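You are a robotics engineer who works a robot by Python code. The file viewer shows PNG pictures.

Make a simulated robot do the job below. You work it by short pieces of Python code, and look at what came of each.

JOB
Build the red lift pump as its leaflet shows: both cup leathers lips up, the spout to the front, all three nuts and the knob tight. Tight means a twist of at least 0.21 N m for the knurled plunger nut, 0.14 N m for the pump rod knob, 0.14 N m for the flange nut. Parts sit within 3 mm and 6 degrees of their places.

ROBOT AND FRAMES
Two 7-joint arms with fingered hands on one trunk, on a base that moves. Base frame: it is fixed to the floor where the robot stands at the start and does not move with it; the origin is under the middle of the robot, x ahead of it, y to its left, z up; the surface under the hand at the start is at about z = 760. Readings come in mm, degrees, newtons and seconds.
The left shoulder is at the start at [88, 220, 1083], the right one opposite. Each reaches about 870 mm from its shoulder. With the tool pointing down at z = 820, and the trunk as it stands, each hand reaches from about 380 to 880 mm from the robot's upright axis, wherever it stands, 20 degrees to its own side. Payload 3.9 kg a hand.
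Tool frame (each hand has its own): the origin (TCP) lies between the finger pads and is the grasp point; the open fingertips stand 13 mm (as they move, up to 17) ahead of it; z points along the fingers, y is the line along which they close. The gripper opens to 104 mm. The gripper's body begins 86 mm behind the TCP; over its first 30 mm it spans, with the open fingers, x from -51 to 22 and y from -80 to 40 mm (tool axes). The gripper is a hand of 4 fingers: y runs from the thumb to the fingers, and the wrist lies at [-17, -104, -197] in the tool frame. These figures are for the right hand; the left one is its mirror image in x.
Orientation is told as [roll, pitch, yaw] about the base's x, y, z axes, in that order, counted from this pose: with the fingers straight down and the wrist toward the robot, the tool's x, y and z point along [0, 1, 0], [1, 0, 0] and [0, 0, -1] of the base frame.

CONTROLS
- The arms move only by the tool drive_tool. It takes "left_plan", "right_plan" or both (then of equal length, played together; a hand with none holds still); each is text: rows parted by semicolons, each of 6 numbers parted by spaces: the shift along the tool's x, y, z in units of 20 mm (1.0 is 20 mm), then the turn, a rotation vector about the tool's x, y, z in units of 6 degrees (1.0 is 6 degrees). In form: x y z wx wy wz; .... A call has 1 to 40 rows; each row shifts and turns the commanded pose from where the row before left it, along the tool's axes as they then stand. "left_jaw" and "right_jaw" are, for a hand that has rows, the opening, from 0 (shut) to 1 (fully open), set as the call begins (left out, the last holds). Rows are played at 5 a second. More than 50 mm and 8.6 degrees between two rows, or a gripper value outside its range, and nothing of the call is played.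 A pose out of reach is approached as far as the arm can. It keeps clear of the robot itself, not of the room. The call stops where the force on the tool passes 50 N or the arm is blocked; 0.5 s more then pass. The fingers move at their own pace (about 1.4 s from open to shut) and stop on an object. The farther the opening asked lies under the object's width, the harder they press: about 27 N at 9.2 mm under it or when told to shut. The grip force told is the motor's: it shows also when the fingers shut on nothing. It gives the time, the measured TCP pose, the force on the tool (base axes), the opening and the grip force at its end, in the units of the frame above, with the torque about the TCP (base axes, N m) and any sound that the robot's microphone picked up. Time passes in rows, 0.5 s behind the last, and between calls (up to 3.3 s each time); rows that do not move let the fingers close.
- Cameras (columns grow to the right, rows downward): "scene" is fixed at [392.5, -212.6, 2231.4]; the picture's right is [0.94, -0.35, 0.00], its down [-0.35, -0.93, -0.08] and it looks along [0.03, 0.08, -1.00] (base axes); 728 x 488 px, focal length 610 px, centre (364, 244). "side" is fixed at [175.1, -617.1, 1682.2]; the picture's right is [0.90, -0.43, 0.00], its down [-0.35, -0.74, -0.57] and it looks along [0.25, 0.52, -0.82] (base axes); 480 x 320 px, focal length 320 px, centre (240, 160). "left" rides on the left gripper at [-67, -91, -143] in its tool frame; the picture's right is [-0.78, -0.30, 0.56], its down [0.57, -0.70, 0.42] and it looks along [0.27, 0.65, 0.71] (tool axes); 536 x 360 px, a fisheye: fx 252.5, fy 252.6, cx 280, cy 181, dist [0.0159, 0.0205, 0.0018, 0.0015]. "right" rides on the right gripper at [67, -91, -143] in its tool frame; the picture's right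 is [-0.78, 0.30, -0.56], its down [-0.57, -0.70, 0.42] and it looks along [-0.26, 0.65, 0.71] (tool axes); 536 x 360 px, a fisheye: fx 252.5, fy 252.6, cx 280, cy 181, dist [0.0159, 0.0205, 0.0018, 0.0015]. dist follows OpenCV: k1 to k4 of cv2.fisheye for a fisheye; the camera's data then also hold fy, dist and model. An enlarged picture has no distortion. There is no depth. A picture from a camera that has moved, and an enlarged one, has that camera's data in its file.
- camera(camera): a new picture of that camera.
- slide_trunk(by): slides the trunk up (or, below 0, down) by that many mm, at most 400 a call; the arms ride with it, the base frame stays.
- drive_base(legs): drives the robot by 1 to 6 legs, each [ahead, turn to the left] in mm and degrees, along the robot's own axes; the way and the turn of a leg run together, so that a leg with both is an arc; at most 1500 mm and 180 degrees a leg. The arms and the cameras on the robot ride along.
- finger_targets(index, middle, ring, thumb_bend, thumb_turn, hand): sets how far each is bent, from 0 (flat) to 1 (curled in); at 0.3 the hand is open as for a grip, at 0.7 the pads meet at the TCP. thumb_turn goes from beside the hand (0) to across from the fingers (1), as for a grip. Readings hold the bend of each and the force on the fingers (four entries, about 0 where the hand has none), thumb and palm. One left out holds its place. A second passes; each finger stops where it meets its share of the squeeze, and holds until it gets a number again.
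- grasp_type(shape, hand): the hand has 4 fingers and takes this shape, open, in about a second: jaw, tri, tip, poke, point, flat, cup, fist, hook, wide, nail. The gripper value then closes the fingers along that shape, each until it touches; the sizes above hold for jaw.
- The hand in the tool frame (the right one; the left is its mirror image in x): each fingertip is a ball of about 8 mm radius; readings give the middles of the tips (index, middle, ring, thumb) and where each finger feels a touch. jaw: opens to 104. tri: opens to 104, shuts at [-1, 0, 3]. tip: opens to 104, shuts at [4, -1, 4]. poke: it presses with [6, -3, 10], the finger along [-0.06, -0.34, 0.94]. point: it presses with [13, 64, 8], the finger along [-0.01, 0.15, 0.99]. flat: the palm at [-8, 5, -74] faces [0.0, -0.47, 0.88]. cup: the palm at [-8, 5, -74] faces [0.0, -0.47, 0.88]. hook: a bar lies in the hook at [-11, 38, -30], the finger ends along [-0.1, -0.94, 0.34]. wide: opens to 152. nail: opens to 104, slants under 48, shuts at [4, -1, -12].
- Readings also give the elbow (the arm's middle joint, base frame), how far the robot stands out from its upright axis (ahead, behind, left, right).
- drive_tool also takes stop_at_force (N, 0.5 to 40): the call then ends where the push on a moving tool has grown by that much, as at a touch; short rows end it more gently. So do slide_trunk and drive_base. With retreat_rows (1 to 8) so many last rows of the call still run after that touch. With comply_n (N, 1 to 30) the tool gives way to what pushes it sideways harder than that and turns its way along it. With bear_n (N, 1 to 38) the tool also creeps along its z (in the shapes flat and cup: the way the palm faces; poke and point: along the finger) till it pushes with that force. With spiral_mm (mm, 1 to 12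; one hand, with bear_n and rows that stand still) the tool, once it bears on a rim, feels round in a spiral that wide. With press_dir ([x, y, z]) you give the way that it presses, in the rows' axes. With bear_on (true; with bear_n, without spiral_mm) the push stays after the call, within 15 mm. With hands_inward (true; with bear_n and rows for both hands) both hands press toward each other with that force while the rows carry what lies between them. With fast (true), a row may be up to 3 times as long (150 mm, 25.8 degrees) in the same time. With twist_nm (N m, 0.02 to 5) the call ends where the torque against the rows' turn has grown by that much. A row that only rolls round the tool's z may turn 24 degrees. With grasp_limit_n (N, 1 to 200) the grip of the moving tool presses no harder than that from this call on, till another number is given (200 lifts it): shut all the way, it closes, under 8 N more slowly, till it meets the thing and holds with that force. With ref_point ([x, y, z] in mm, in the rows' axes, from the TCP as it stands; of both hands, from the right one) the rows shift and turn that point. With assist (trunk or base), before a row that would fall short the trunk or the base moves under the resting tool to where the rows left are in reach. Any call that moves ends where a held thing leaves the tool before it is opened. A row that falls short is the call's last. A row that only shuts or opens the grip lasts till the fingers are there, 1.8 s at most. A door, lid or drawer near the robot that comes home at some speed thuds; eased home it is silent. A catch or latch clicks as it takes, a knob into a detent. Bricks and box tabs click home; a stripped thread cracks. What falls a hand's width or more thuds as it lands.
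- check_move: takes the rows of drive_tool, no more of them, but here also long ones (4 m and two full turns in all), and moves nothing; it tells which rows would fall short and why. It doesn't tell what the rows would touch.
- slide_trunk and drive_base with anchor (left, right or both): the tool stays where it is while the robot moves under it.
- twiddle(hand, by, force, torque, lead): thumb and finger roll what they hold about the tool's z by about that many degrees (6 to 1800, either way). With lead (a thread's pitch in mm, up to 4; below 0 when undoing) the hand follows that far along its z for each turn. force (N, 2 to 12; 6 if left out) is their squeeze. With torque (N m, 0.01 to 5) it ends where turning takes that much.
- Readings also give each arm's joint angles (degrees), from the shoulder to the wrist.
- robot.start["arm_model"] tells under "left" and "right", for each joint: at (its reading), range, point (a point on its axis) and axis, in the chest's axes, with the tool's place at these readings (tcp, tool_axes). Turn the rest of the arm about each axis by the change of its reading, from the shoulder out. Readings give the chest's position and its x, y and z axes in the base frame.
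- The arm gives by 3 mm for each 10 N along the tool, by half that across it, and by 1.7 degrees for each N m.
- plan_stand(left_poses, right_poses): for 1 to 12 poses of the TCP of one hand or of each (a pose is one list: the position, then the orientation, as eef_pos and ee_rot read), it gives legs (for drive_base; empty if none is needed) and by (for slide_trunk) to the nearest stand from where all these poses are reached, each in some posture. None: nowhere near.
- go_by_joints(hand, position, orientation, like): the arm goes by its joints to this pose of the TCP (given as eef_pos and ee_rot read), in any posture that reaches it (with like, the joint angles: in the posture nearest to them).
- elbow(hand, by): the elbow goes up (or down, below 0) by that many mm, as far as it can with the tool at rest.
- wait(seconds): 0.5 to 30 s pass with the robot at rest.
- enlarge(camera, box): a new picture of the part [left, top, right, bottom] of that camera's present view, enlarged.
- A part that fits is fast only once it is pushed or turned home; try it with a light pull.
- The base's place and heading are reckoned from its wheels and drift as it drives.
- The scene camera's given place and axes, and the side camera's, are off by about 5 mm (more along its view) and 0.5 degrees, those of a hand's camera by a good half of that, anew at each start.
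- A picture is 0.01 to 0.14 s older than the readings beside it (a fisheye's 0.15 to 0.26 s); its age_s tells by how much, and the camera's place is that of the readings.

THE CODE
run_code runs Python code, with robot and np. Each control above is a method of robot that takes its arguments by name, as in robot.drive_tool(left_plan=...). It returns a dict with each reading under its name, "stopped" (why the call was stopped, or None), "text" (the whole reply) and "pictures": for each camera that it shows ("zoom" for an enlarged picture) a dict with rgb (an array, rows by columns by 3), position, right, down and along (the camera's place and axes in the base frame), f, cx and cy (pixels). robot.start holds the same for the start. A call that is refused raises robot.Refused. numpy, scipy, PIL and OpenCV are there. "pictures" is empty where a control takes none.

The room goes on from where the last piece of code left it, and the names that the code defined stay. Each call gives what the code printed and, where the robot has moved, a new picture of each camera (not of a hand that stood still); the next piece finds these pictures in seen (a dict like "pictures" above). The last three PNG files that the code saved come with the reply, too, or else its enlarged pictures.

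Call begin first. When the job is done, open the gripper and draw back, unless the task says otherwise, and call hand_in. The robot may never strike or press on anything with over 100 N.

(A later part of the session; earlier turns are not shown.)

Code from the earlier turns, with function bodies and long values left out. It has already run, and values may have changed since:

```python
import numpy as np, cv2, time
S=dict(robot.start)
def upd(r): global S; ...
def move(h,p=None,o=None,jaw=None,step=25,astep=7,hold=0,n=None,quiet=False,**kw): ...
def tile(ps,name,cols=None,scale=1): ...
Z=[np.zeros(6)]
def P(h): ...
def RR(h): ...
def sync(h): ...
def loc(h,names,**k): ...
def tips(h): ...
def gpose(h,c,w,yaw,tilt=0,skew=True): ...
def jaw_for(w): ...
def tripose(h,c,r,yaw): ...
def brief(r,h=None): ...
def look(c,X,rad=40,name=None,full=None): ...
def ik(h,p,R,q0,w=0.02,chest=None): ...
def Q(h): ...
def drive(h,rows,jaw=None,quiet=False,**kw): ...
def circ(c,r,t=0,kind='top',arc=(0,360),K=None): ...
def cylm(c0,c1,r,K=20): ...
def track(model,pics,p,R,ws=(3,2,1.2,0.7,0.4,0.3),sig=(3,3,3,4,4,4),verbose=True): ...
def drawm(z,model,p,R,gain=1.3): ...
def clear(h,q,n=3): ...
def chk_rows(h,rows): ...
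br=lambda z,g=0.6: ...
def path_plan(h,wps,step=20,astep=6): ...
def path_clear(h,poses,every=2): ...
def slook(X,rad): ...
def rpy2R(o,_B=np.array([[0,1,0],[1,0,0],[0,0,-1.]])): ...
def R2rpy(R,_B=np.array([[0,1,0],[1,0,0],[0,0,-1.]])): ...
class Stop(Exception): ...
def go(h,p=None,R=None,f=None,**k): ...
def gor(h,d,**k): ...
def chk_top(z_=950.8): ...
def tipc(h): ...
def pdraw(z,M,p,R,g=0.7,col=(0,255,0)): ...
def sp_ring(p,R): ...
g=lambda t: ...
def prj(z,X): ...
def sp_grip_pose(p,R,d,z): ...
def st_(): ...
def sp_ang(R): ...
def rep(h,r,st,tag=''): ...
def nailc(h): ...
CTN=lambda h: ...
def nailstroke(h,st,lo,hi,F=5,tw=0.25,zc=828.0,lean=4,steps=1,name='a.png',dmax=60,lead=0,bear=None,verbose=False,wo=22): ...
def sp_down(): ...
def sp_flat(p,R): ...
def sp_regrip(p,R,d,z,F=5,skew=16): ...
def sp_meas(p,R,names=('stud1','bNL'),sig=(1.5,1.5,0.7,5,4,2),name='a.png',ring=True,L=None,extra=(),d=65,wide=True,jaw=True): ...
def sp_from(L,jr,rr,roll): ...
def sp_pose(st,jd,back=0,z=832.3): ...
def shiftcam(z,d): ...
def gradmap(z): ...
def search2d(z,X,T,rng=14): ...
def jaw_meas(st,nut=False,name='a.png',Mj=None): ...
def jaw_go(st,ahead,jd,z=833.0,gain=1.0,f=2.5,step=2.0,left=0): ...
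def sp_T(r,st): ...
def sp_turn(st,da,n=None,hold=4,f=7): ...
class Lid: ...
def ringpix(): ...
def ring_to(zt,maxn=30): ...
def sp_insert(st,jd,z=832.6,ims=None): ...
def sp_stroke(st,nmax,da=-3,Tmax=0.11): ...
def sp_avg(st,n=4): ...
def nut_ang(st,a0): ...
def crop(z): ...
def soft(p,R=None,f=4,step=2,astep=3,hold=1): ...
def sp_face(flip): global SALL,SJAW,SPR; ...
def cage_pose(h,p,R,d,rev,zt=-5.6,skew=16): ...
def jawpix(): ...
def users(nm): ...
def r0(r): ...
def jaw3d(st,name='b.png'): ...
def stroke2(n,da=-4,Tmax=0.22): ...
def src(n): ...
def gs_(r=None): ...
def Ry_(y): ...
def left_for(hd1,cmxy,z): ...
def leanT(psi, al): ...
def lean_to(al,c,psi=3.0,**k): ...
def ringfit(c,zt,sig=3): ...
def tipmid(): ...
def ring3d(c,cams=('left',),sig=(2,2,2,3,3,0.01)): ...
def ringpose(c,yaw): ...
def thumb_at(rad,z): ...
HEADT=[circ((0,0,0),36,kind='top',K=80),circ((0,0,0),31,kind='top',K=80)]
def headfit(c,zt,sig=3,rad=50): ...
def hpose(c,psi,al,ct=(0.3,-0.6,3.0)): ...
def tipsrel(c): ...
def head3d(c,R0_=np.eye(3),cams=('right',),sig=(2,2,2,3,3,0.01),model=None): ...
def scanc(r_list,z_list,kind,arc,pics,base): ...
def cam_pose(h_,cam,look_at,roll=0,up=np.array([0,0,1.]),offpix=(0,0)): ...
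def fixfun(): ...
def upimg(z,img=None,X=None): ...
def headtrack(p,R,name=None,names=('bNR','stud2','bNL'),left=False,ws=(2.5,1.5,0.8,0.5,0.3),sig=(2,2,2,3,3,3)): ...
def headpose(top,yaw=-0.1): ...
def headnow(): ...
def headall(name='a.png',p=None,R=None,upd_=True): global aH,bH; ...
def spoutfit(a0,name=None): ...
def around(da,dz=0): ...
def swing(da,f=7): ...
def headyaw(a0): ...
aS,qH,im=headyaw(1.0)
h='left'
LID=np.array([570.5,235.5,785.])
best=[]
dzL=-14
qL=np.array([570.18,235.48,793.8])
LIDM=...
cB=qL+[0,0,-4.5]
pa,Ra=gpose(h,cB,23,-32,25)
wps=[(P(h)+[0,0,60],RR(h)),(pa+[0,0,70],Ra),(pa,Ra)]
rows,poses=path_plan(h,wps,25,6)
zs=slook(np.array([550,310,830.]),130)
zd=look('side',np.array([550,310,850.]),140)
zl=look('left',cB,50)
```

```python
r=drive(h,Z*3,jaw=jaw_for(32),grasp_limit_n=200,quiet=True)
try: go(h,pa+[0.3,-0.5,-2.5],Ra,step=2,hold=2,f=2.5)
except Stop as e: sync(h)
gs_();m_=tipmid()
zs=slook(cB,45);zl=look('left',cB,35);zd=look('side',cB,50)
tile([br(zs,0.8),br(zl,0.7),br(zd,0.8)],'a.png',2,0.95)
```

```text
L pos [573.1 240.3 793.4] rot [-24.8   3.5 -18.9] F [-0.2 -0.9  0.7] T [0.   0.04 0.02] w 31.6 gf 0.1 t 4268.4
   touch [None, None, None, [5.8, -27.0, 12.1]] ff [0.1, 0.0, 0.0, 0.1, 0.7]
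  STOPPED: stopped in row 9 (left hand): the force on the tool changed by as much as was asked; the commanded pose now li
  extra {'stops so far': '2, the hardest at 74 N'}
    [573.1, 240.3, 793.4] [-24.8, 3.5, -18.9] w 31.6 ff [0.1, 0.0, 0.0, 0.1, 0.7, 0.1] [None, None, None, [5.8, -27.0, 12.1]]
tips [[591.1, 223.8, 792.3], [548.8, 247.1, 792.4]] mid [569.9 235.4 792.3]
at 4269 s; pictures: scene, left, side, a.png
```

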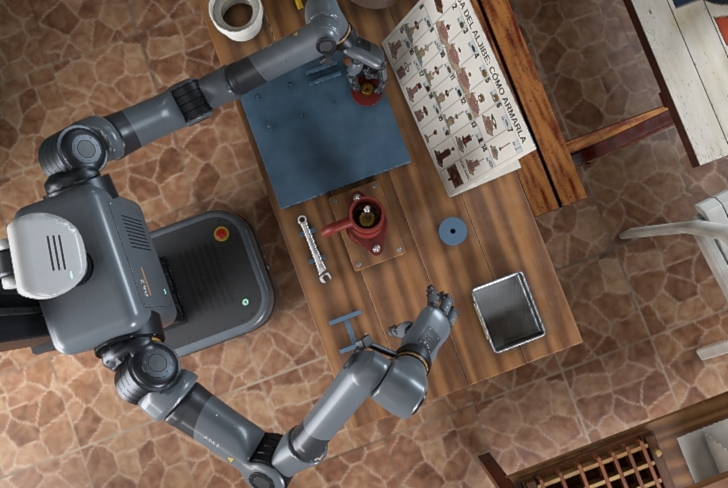

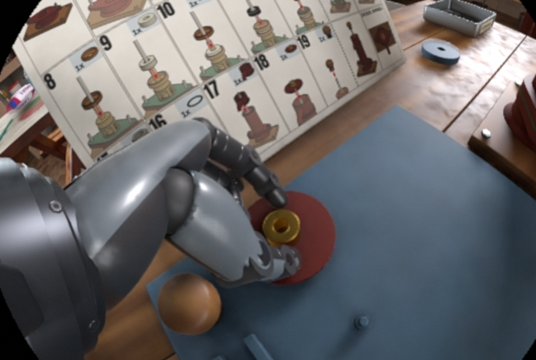

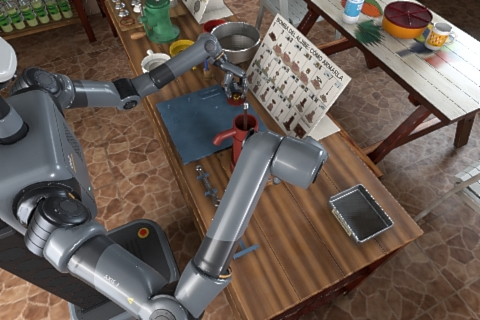

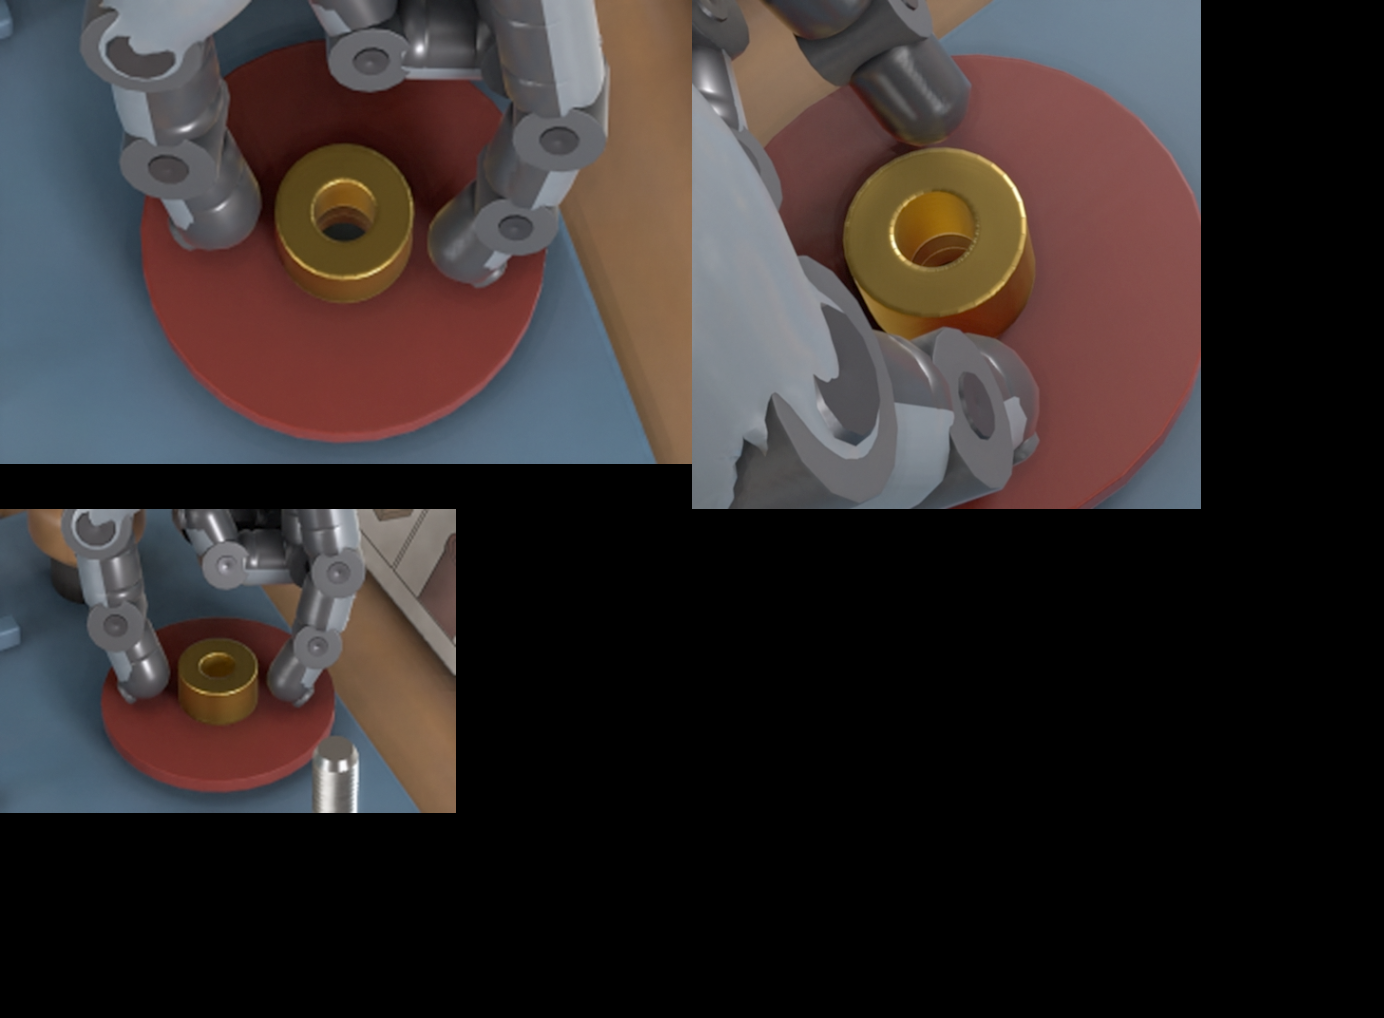

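```python
print(h, P(h), S[h+'_eef_pos'])
h='left';sync(h)
gor(h,(0,0,8),step=3,hold=0)
pa,Ra=gpose(h,cB,23,-25,0)
go(h,pa+[0,0,10],Ra,step=4,astep=4,hold=1,f=4)
try: go(h,pa+[0,0,-2.5],Ra,step=1.5,hold=2,f=2.5)
except Stop as e: sync(h)
gs_();m_=tipmid()
zl=look('left',cB,35);zd=look('side',cB,50)
tile([br(zl,0.7),br(zd,0.8)],'a.png',2,1)
```

```text
left [573.1 240.3 793.4] [572.8, 239.8, 793.8]
L pos [572.4 239.8 801.8] rot [-24.8   3.6 -18.9] F [ 0.3 -0.1  0.3] T [-0.03  0.02  0.02] w 32.2 gf 0.0 t 4269.8
  extra {'stops so far': '2, the hardest at 74 N'}
L pos [572.5 238.5 801.7] rot [ -0.4  -2.  -11.1] F [ 0.2  0.1 -0.4] T [ 0.    0.02 -0.05] w 32.2 gf 0.1 t 4271.6
  extra {'stops so far': '2, the hardest at 74 N'}
L pos [572.3 239.7 795.4] rot [ -0.6  -2.  -11.3] F [ 0.6 -0.2  0.2] T [-0.01  0.01  0.  ] w 31.9 gf 0.1 t 4273.7
   touch [None, None, None, [-4.0, -29.6, 12.5]] ff [0.0, 0.1, 0.0, 0.0, 0.7]
  STOPPED: stopped in row 8 (left hand): the force on the tool changed by as much as was asked; the commanded pose now li
  extra {'stops so far': '2, the hardest at 74 N'}
    [572.3, 239.7, 795.4] [-0.6, -2.0, -11.3] w 31.9 ff [0.0, 0.1, 0.0, 0.0, 0.7, 0.0] [None, None, None, [-4.0, -29.6, 12.5]]
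tips [[592.6, 226.4, 792.4], [547.7, 244.3, 791.6]] mid [570.2 235.3 792. ]
at 4274 s; pictures: scene, left, side, a.png
```

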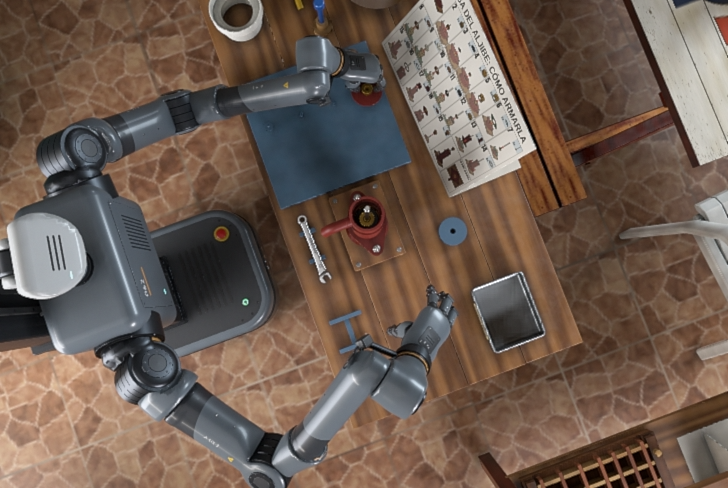

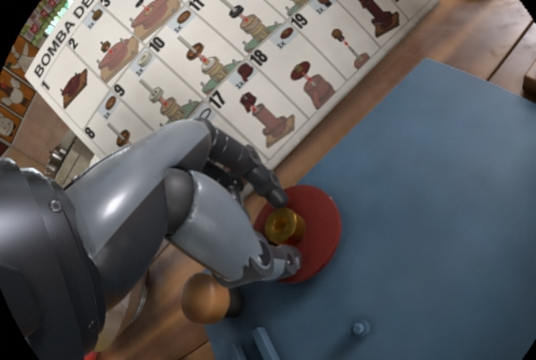

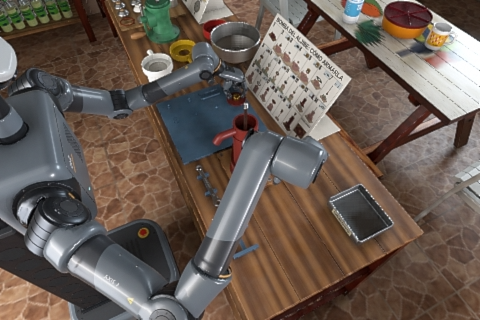

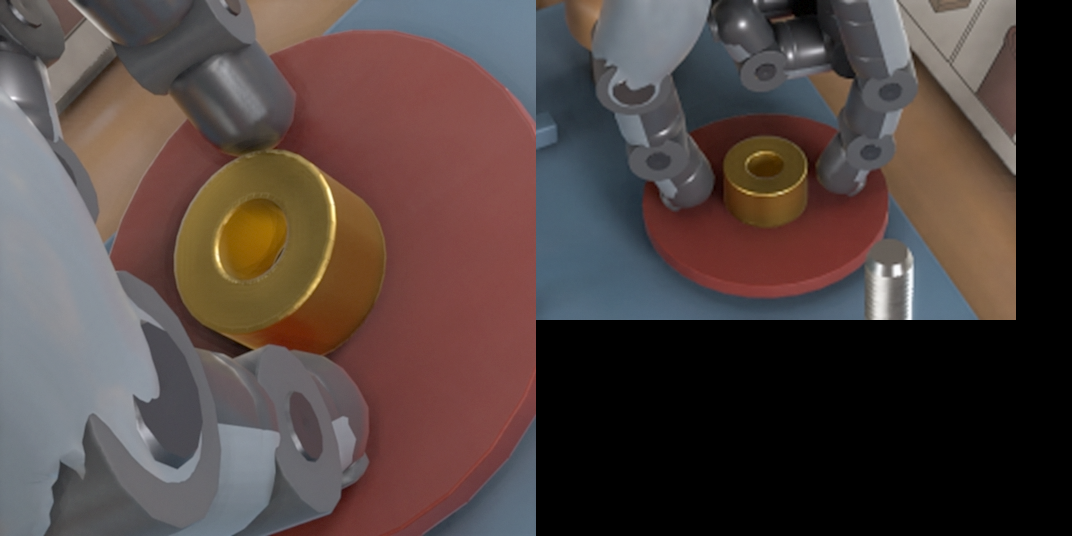

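```python
r=drive(h,Z*8,jaw=jaw_for(17),grasp_limit_n=11,quiet=True);gs_();tipmid()
def lidtrack(p,R,name=None,scene=False,sig=(2,2,2,3,3,0.01),L=None):
    pics=[(L.look(p+[0,0,-8],44) if L else look('left',p+[0,0,-8],44))]+([slook(p+[0,0,-8],48)] if scene else [])
    q,Rq=track(LIDM,pics,np.array(p,float),R,sig=sig,ws=(2.5,1.5,0.8,0.5,0.3),verbose=False)
    print('lid top',np.round(q,2),'tilt',np.round(np.degrees(Rq[:2,2]),1),'foot',np.round(q+Rq@[0,0,-25],2),LASTINL)
    ims=[drawm(br(z,0.7),LIDM,q,Rq) for z in pics]
    if name: tile(ims,name,2,1)
    return q,Rq,ims,pics
q0,Rq0,im0,p0_=lidtrack(qL,np.eye(3))
r=move(h,P(h)+[0,0,8],None,step=2,hold=3,quiet=True);gs_();print(r[h+'_mean force'],r['stopped'])
q1,Rq1,im1,p1_=lidtrack(q0+[0,0,7],Rq0)
r=robot.wait(seconds=10);upd(r);gs_()
q2,Rq2,im2,p2_=lidtrack(q1,Rq1)
tile(im0+im1+im2+[br(look('side',cB,50),0.8)],'a.png',2,0.95)
```

```text
[572.4, 239.5, 795.1] [-0.5, -2.0, -11.1] w 20.7 ff [9.8, 0.1, 0.0, 0.1, 9.6, 0.0] [[-7.8, 11.3, 3.6], None, None, [-0.2, -12.8, 2.8]]
tips [[586.7, 228.7, 791.8], [554.3, 243.9, 792.2]] mid [570.5 236.3 792. ]
lid top [570.95 235.41 793.2 ] tilt [0.5 0.4] foot [570.73 235.23 768.2 ] 134
    [571.7, 240.4, 803.4] [-0.6, -1.9, -11.2] w 19.9 ff [9.3, 0.0, 0.0, 0.1, 9.1, 0.0] [[-8.2, 10.4, 4.5], None, None, [-1.1, -13.5, 2.8]]
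[0.04, -0.2, -3.09] None
lid top [570.08 237.11 802.7 ] tilt [0.9 0. ] foot [569.67 237.1  777.7 ] 135
    [571.6, 240.2, 803.4] [-0.6, -1.9, -11.2] w 21.3 ff [10.0, 0.0, 0.0, 0.0, 9.9, 0.1] [[-7.8, 10.3, 4.0], None, None, [-1.8, -12.3, 3.0]]
lid top [570.24 237.15 802.77] tilt [0.7 0.4] foot [569.96 236.99 777.78] 129
at 4290 s; pictures: scene, left, side, a.png
```

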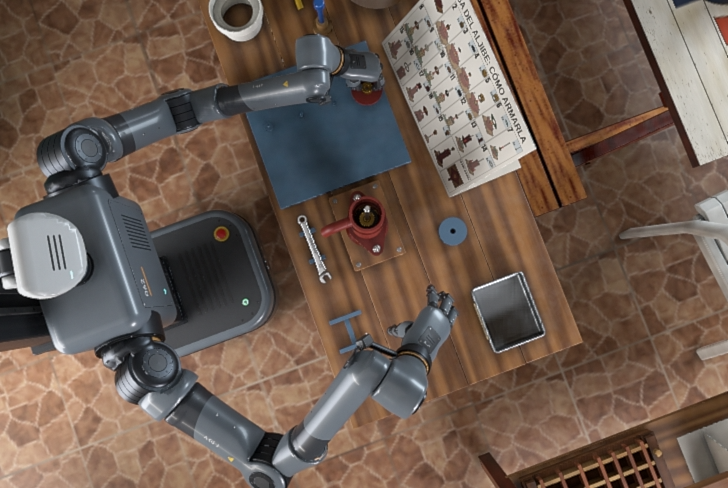

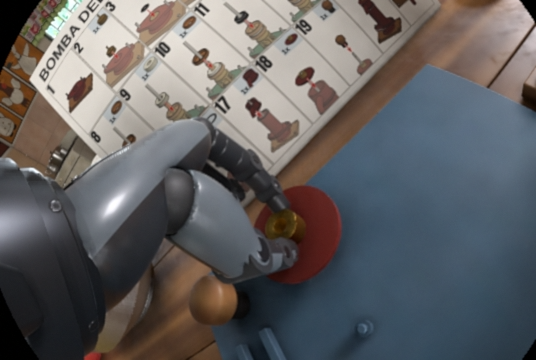

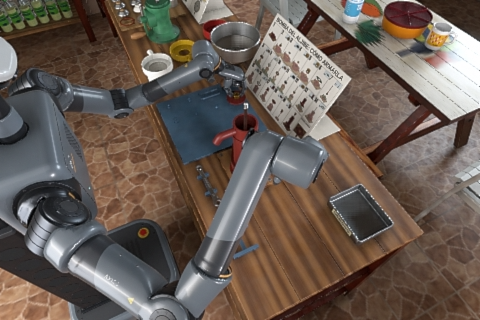

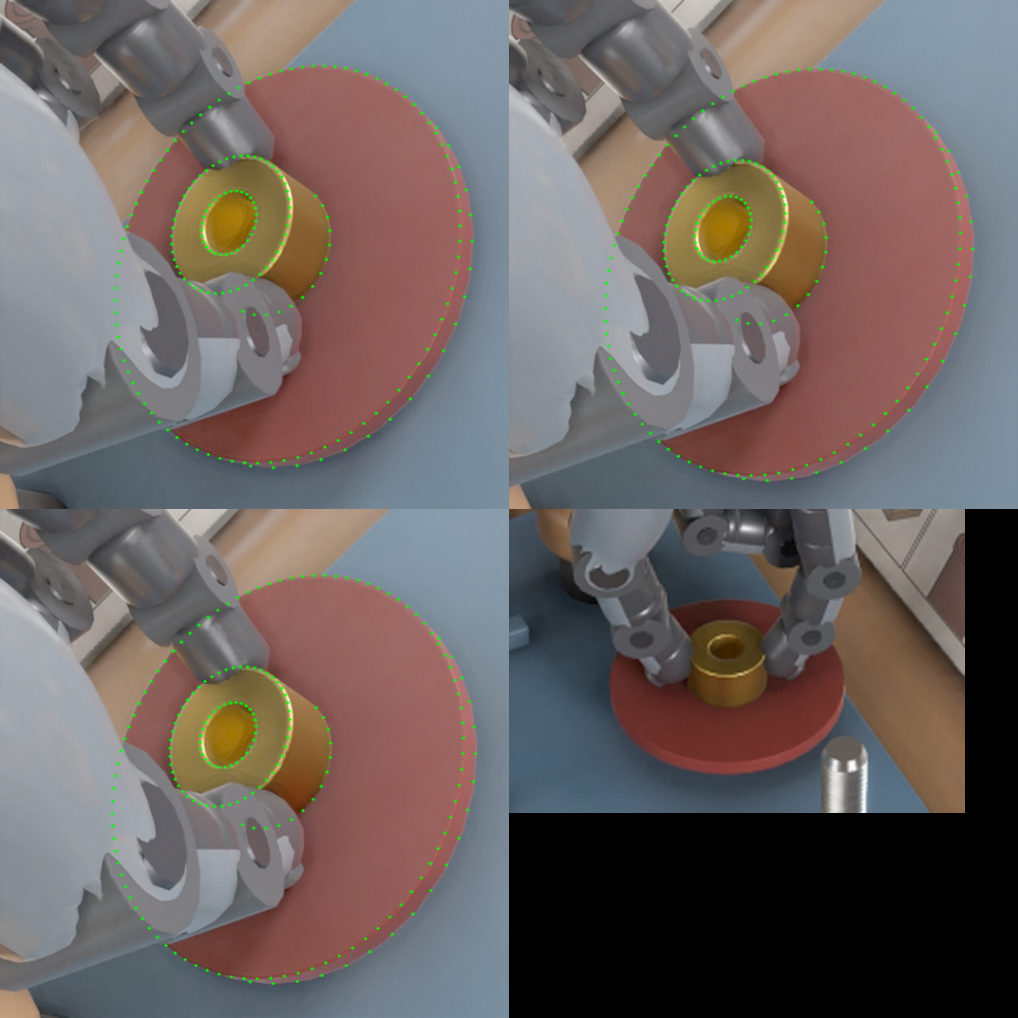

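```python
go(h,P(h)+[-92,-88,0],step=10,hold=1)
try: go(h,P(h)+[0,0,-11],step=1.5,hold=2,f=3.2)
except Stop as e: sync(h)
r=drive(h,Z*3,quiet=True);gs_();print(r[h+'_mean force'])
cc=tipmid()
q3,Rq3,im3,_=lidtrack(np.r_[cc[:2],cc[2]+2.5],np.eye(3),'a.png')
```

```text
L pos [478.7 152.1 802.3] rot [ -0.6  -1.9 -11.2] F [ 0.1 -0.1 -2.6] T [ 0.01 -0.02 -0.03] w 21.0 gf 11.4 t 4292.8
   touch [[-7.7, 11.5, 3.7], None, None, [-0.7, -13.3, 3.3]] ff [9.9, 0.1, 0.0, 0.1, 9.9]
  extra {'stops so far': '2, the hardest at 74 N'}
L pos [480. 153. 795.] rot [ -0.6  -1.9 -11.2] F [ 0.1 -0.2 -1.7] T [-0.01  0.   -0.01] w 21.6 gf 10.8 t 4294.9
   touch [[-7.7, 11.5, 3.5], None, None, [-1.1, -12.4, 3.8]] ff [10.4, 0.0, 0.0, 0.1, 10.2]
  STOPPED: stopped in row 8 (left hand): the force on the tool changed by as much as was asked; the commanded pose now li
  extra {'stops so far': '2, the hardest at 74 N'}
    [480.0, 153.0, 795.0] [-0.6, -1.9, -11.2] w 21.6 ff [10.2, 0.0, 0.0, 0.1, 10.5, 0.0] [[-8.2, 10.6, 3.7], None, None, [-0.4, -12.6, 3.3]]
[-0.45, 0.16, -1.4]
tips [[494.3, 142.2, 791.7], [461.6, 156.9, 791.6]] mid [478.  149.5 791.6]
lid top [478.98 147.18 794.19] tilt [0.3 0.5] foot [478.85 146.97 769.19] 122
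at 4296 s; pictures: scene, left, side, a.png
```

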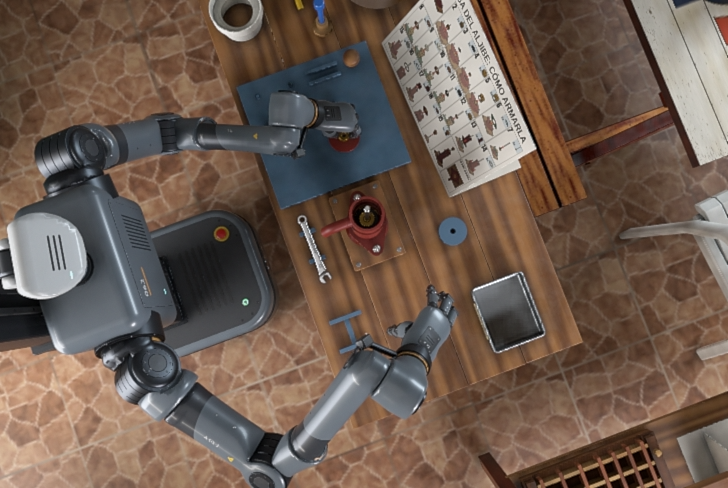

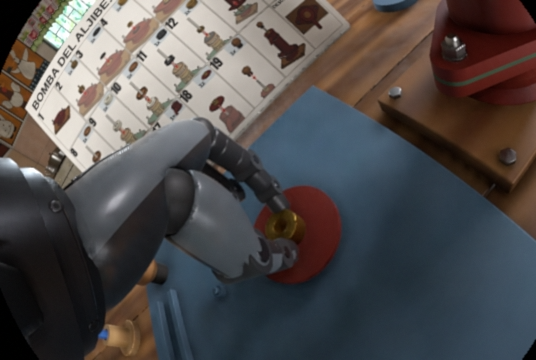

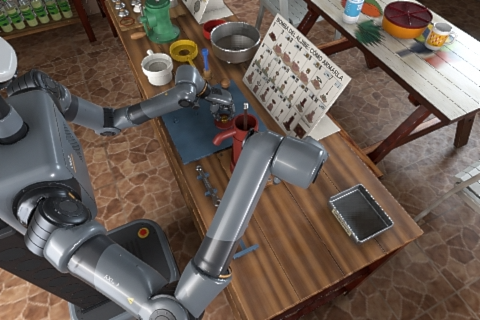

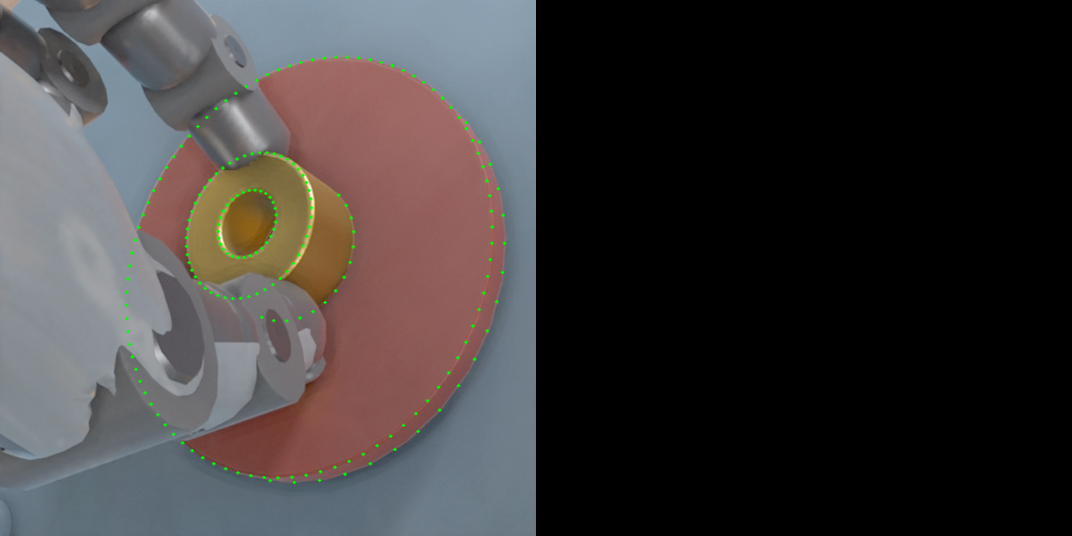

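```python
r=drive(h,Z*4,jaw=jaw_for(40),grasp_limit_n=200,quiet=True)
gor(h,(0,0,30),step=6,hold=0,f=4)
print(S['trunk travel left (down, up)'],S['chest position'])
r=robot.slide_trunk(by=190);upd(r);print(r['stopped']);sync('left');sync('right')
print(S['trunk travel left (down, up)'],S['chest position'],P('left'),P('right'))
for h_ in ('left','right'):
    q,e=ik(h_,P(h_),RR(h_),Q(h_));print(h_,np.round(q-Q(h_),1),e)
r=robot.grasp_type(shape='tri',hand=h);upd(r);sync(h)
r=drive(h,Z*6,jaw=jaw_for(34),grasp_limit_n=200,quiet=True);print(tips(h))
zs=slook(np.array([479,148,786.]),48)
qL,_=track(LIDM,[zs],np.array([479,147.5,793.8]),np.eye(3),sig=(3,3,0.05,0.01,0.01,0.01),verbose=False);print(qL,LASTINL)
tile([drawm(br(zs,0.7),LIDM,qL,np.eye(3))],'a.png',1,1)
for yaw in (0,-20,-40):
    wps=[(np.r_[qL[:2],900],rpy2R([0,0,yaw])),(np.r_[qL[:2],795],rpy2R([0,0,yaw])),(np.r_[qL[:2],1120],rpy2R([0,0,yaw])),(np.array([455,-74,1120.]),rpy2R([0,0,yaw])),(np.array([455,-74,1020.]),rpy2R([0,0,yaw]))]
    rows,poses=path_plan(h,wps,45,8);print(yaw);path_clear(h,poses,5);print(chk_rows(h,rows).split('\n')[0])
```

```text
L pos [480.4 151.3 827.4] rot [ -0.5  -2.  -11.2] F [-0.7 -0.5  0.4] T [0.02 0.03 0.01] w 39.9 gf 0.0 t 4299.7
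  extra {'stops so far': '2, the hardest at 74 N'}
[-526.0, 414.0] [-123.8, 0.0, 1073.8]
None
[-716.0, 224.0] [-122.6, -1.0, 1264.2] [ 480.7  151.4 1015.4] [ 469.6 -290.2 1249.9]
left [-0.2 -0.  -0.1  0.  -0.   0.1 -0. ] 4.408116248214775e-05
right [-0.4  0.   0.1  0.3 -0.   0.1  0.2] 0.00015920178603914177
[[ -8.8  25.    3.5]
 [ 11.5  25.3   4.4]
 [ 30.3  -7.9 -54.3]
 [  0.2 -24.5   2.7]]
[478.36 147.5  793.81] 119
0
0 [ 21.  16. -19. 108.  10. -84.  22.] 0.0 [(161, 'cam', 'rod'), (194, 'palm', 'cyl')]
5 [ 13.  12. -26.  85.  -3. -59.  34.] 0.0 [(78, 'palm', 'table'), (103, 'cam', 'cyl')]
10 [ 24.  14. -19. 108.   5. -91.  29.] 0.0 [(149, 'cam', 'rod'), (193, 'neck', 'rod')]
15 [  42.    7.  -23.  107.    5. -109.   36.] 0.0 [(157, 'palm', 'rod'), (179, 'neck', 'rod')]
20 [  43.   -3.  -38.   93.   -2. -100.   50.] 0.0 [(28, 'palm', 'rod'), (73, 'neck', 'rod')]
21 [ 39.  -2. -40.  92.  -3. -96.  51.] 0.0 [(-4, 'palm', 'rod'), (47, 'neck', 'rod')]
every row is in reach
-20
0 [ 21.  18. -18. 108.  16. -83.  16.] 0.0 [(174, 'cam', 'rod'), (193, 'palm', 'cyl')]
5 [ 14.  16. -24.  87.  16. -56.   8.] 0.0 [(78, 'palm', 'table'), (105, 'neck', 'table')]
10 [ 24.  19. -17. 109.  22. -87.  12.] 0.0 [(186, 'cam', 'rod'), (191, 'palm', 'rod')]
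15 [  42.   14.  -21.  110.   22. -103.   23.] 0.0 [(153, 'palm', 'rod'), (192, 'neck', 'rod')]
20 [ 43.   4. -38.  98.  12. -93.  35.] 0.0 [(28, 'palm', 'rod'), (73, 'neck', 'rod')]
21 [ 40.   5. -40.  97.  11. -89.  35.] 0.0 [(-4, 'palm', 'rod'), (47, 'neck', 'rod')]
every row is in reach
-40
0 [ 22.  19. -17. 109.  20. -84.  12.] 0.0 [(185, 'cam', 'rod'), (195, 'palm', 'rod')]
5 [ 18.  20. -21.  90.  35. -63. -17.] 0.0 [(113, 'palm', 'table'), (135, 'palm', 's1')]
10 [ 23.  23. -16. 104.  38. -80.  -9.] 0.0 [(172, 'palm', 'cyl'), (184, 'palm', 'rod')]
15 [ 41.  23. -14. 110.  43. -99.   3.] 0.0 [(182, 'palm', 'rod'), (237, 'neck', 'rod')]
20 [ 47.   9. -33. 100.  30. -92.  18.] 0.0 [(61, 'palm', 'rod'), (102, 'neck', 'rod')]
22 [ 41.  10. -37.  99.  26. -84.  17.] 0.0 [(-4, 'palm', 'rod'), (47, 'neck', 'rod')]
every row is in reach
at 4307 s; pictures: scene, right, left, side, a.png
```

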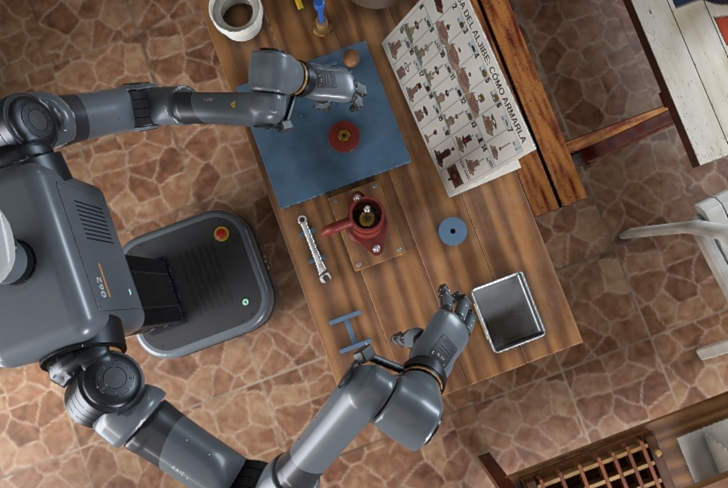

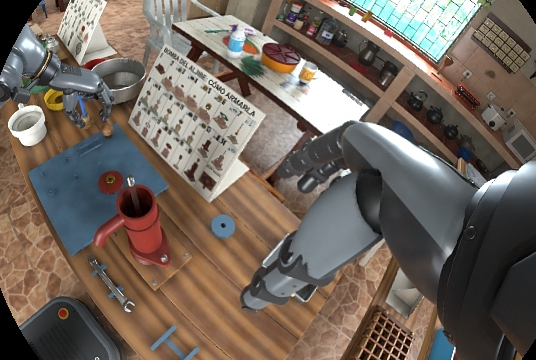

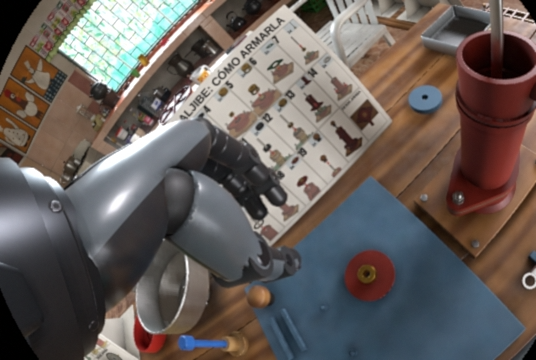

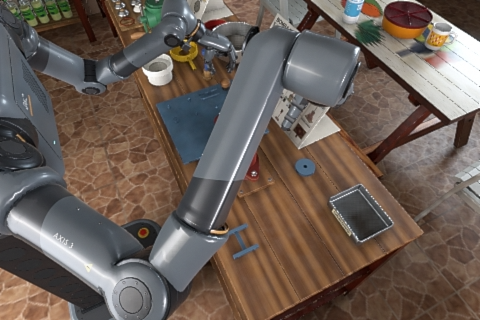

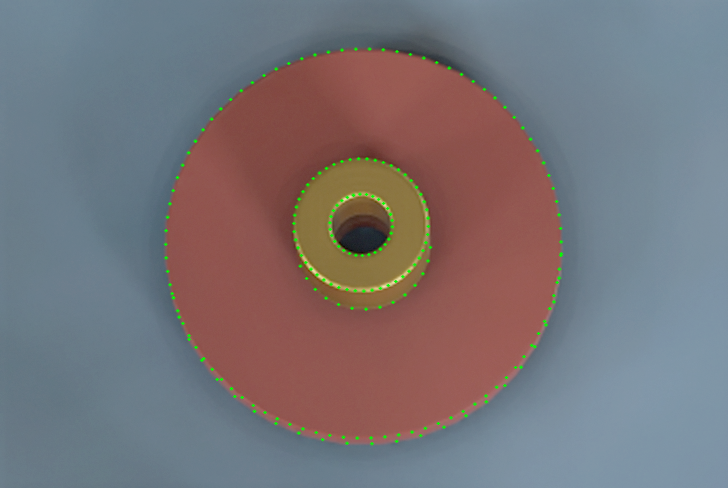

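```python
RT=np.array([454.4,-73.6,1078.5])
cands=[]
for cp in ((430,-290,1070),(380,-280,1070),(330,-250,1070)):
    for roll in (-60,-40,-20,0,20):
        p_,R_=cam_pose('right',np.array(cp,float),RT,roll,offpix=(-28,0))
        rows,poses=path_plan('right',[(p_,R_)],25,6);q=Q('right');em=0
        for pp,RR_ in poses: q,e=ik('right',pp,RR_,q);em=max(em,e)
        print(cp,roll,np.round(p_),np.round(R2rpy(R_)),np.round(q),round(em,1),clear('right',q,1))
```

```text
(430, -290, 1070) -60 [ 519. -142. 1130.] [-52. -59. 122.] [ 33.  23.  13.  75. 119. -84. -94.] 0.0 [(135, 'palm', 'rod')]
(430, -290, 1070) -40 [ 533. -143. 1102.] [-11. -66.  86.] [ 35.  23.  11.  68. 118. -81. -79.] 0.0 [(135, 'palm', 'rod')]
(430, -290, 1070) -20 [ 537. -142. 1071.] [ 33. -60.  48.] [ 36.  23.   9.  64. 116. -79. -63.] 0.0 [(134, 'palm', 'rod')]
(430, -290, 1070) 0 [ 530. -140. 1041.] [ 56. -46.  30.] [ 34.  24.   6.  63. 115. -76. -47.] 0.0 [(134, 'palm', 'rod')]
(430, -290, 1070) 20 [ 513. -137. 1015.] [ 69. -29.  22.] [ 30.  25.   2.  65. 113. -73. -28.] 0.0 [(121, 'palm', 'cyl')]
(380, -280, 1070) -60 [ 500. -157. 1130.] [-52. -59. 109.] [ 20.  22.  13.  95. 115. -68. -90.] 0.0 [(136, 'palm', 'rod')]
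(380, -280, 1070) -40 [ 514. -161. 1102.] [-11. -66.  73.] [ 21.  22.  12.  90. 114. -66. -74.] 0.0 [(136, 'palm', 'rod')]
(380, -280, 1070) -20 [ 518. -161. 1071.] [ 32. -60.  34.] [ 20.  23.  10.  86. 112. -63. -57.] 0.0 [(136, 'palm', 'rod')]
(380, -280, 1070) 0 [ 512. -157. 1041.] [ 56. -46.  16.] [ 19.  23.   7.  85. 110. -60. -40.] 0.0 [(136, 'palm', 'rod')]
(380, -280, 1070) 20 [ 496. -151. 1015.] [ 69. -29.   9.] [ 15.  24.   3.  87. 108. -57. -21.] 0.0 [(122, 'palm', 'cyl')]
(330, -250, 1070) -60 [ 479. -163. 1130.] [-52. -59.  94.] [  6.  24.   9. 114. 108. -47. -86.] 0.0 [(134, 'palm', 'rod')]
(330, -250, 1070) -40 [ 491. -171. 1102.] [-11. -66.  57.] [  7.  23.   9. 110. 106. -45. -69.] 0.0 [(133, 'palm', 'rod')]
(330, -250, 1070) -20 [ 495. -172. 1071.] [ 33. -60.  19.] [  6.  22.   7. 106. 104. -43. -51.] 0.0 [(133, 'palm', 'rod')]
(330, -250, 1070) 0 [ 489. -167. 1041.] [ 56. -46.   1.] [  4.  22.   5. 105. 100. -41. -32.] 0.0 [(133, 'palm', 'rod')]
(330, -250, 1070) 20 [ 476. -156. 1015.] [ 69. -29.  -7.] [  2.  23.   1. 105.  97. -38. -12.] 0.0 [(120, 'palm', 'cyl')]
at 4307 s; pictures: none, as the robot has not moved
```

```python
h='right'
r=drive(h,Z*6,jaw=jaw_for(15),grasp_limit_n=200,quiet=True)
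pR_,RR_=cam_pose('right',np.array([420,-325,1070.]),RT,0,offpix=(-28,0))
rows,poses=path_plan(h,[(pR_+[10,-70,30],RR_),(pR_,RR_)],20,6);path_clear(h,poses,3);print(chk_rows(h,rows))
r=drive(h,rows+Z,quiet=True);brief(r,h)
h='left'
zr=look('right',RT+[0,0,-30],75)
RODM=[cylm((0,0,-22),(0,0,-70),5.0,K=20),cylm((0,0,-2),(0,0,-18),4.9,K=8),circ((0,0,0),3.6,kind='near',K=16)]
im=drawm(br(zr,0.7),RODM,RT,np.eye(3));im=drawm(dict(zr,rgb=im),HEADT,qH,np.eye(3),gain=1.0)
chk_top()
tile([im],'a.png',1,1.5)
```

```text
0 [ 41.  66.  -5. 101.  90. -83.  16.] 0.0 [(303, 'palm', 'rod'), (344, 'neck', 'rod')]
3 [ 31.  57.   2.  97.  96. -74.   2.] 0.0 [(273, 'palm', 'rod'), (310, 'neck', 'rod')]
6 [ 29.  46.   6.  86. 105. -73. -17.] 0.0 [(249, 'palm', 'rod'), (283, 'neck', 'rod')]
9 [ 34.  35.  11.  63. 114. -81. -39.] 0.0 [(233, 'wrist', 'head'), (234, 'neck', 'head')]
12 [ 35.  29.  11.  58. 116. -83. -46.] 0.0 [(181, 'wrist', 'head'), (184, 'wrist', 'spout')]
14 [ 32.  26.   9.  63. 114. -79. -46.] 0.0 [(163, 'palm', 'rod'), (167, 'wrist', 'head')]
every row is in reach
right fingertips at the last pose, as now bent (base frame): [[526.0, -167.0, 1055.0], [541.0, -171.0, 1044.0], [557.0, -179.0, 1034.0], [513.0, -180.0, 1028.0]]
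R pos [ 520.6 -177.4 1041.9] rot [ 55.8 -45.7  28.5] F [-0.2  0.1  0.7] T [ 0.03 -0.02  0.01] w 14.8 gf 0.0 t 4312.6
  extra {'stops so far': '2, the hardest at 74 N'}
top [454.49 -73.34 950.8 ] 82
rod [ 454.14  -73.02 1078.5 ] 16
at 4313 s; pictures: scene, right, side, a.png
```

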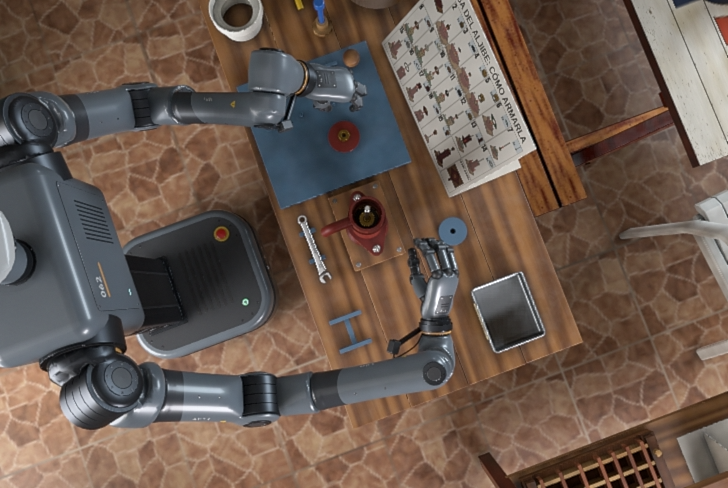

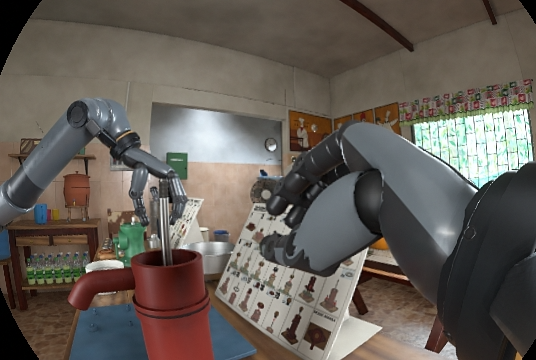

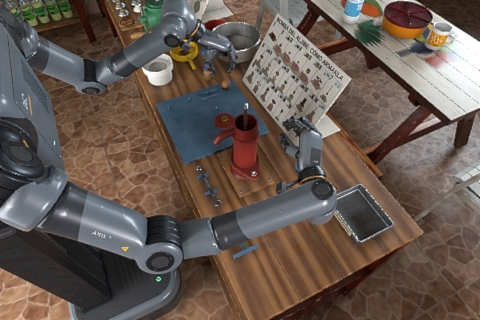

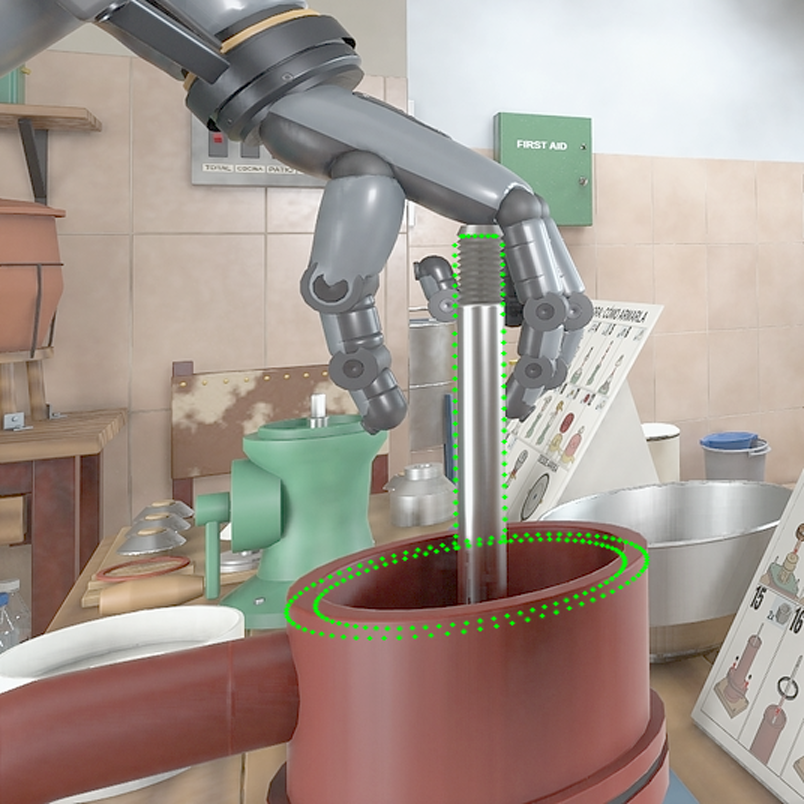

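```python
RT=np.array([454.15,-73.05,1078.5])
def shiftm(m,d):
    out=[]
    for e in m:
        e=dict(e)
        for k,v in e.items():
            if isinstance(v,np.ndarray) and v.shape==(3,): e[k]=v+d
        out.append(e)
    return out
print(RODM[0].keys(),HEADT[0].keys())
qq,_=track(HEADT,[zr],qH+[0,0,2.5],np.eye(3),sig=(1.5,0.3,2,0.01,0.01,0.01),ws=(1.5,0.8,0.5,0.3),verbose=False);print('head seen',qq-qH,LASTINL)
qq2,Rr2=track(RODM,[zr],RT+[0,0,2.5],np.eye(3),sig=(1.5,0.3,1,0.01,1,0.01),ws=(1.5,0.8,0.5,0.3),verbose=False);print('rod seen',qq2-RT,np.degrees(Rr2[:2,2]),LASTINL)
h='left'
pt,Rt=tripose(h,np.r_[qL[:2],790.0],13,-20);print(pt,R2rpy(Rt))
go(h,pt+[0,0,60],Rt,step=18,hold=0);go(h,pt+[0,0,14],Rt,step=6,hold=2,f=4)
tipsrel(qL)
L=loc('left',['stud1','bNL','bFL','bNR'])
q0,Rq0,im0,_=lidtrack(qL,np.eye(3),sig=(2,2,0.5,0.01,0.01,0.01))
print('lid in tool',rpy2R(S[h+'_ee_rot']).T@(q0-np.array(S[h+'_eef_pos'])))
tile(im0+[br(look('side',qL,60),0.8)],'a.png',2,1)
```

```text
dict_keys(['kind', 'c0', 'c1', 'r', 'K']) dict_keys(['c', 'r', 't', 'kind', 'arc', 'K'])
head seen [0.28 1.02 3.24] 119
rod seen [0.94 0.17 2.52] [ 0.21 -0.  ] 44
[477.   147.57 793.7 ] [  0.   0. -20.]
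L pos [478.7 147.3 852.6] rot [  0.2  -0.2 -20. ] F [-0.4 -0.2 -0.1] T [0.02 0.   0.03] w 31.9 gf 0.1 t 4315.6
  extra {'stops so far': '2, the hardest at 74 N'}
L pos [476.3 147.6 806.9] rot [  0.2  -0.2 -20. ] F [0.48 0.02 0.05] T [0.02 0.03 0.05] w 31.9 gf 0.0 t 4317.9
  extra {'stops so far': '2, the hardest at 74 N'}
tips r,az,z [(np.float64(24.9), -42, np.float64(803.5)), (np.float64(25.8), 5, np.float64(802.6)), (np.float64(31.2), 89, np.float64(861.3)), (np.float64(26.5), 161, np.float64(804.1))]
loc left [476.66 147.73 807.1 ] [  0.37  -0.26 -19.93] corr [ 1.61 -0.44  0.08] {'stud1': (0.05, 1.0), 'bFL': (0.07, 0.5), 'bNR': (0.07, 0.6)}
lid top [476.51 148.38 794.5 ] tilt [0. 0.] foot [476.5  148.38 769.5 ] 109
lid in tool [ 0.76 -0.12 12.51]
at 4318 s; pictures: scene, left, side, a.png
```

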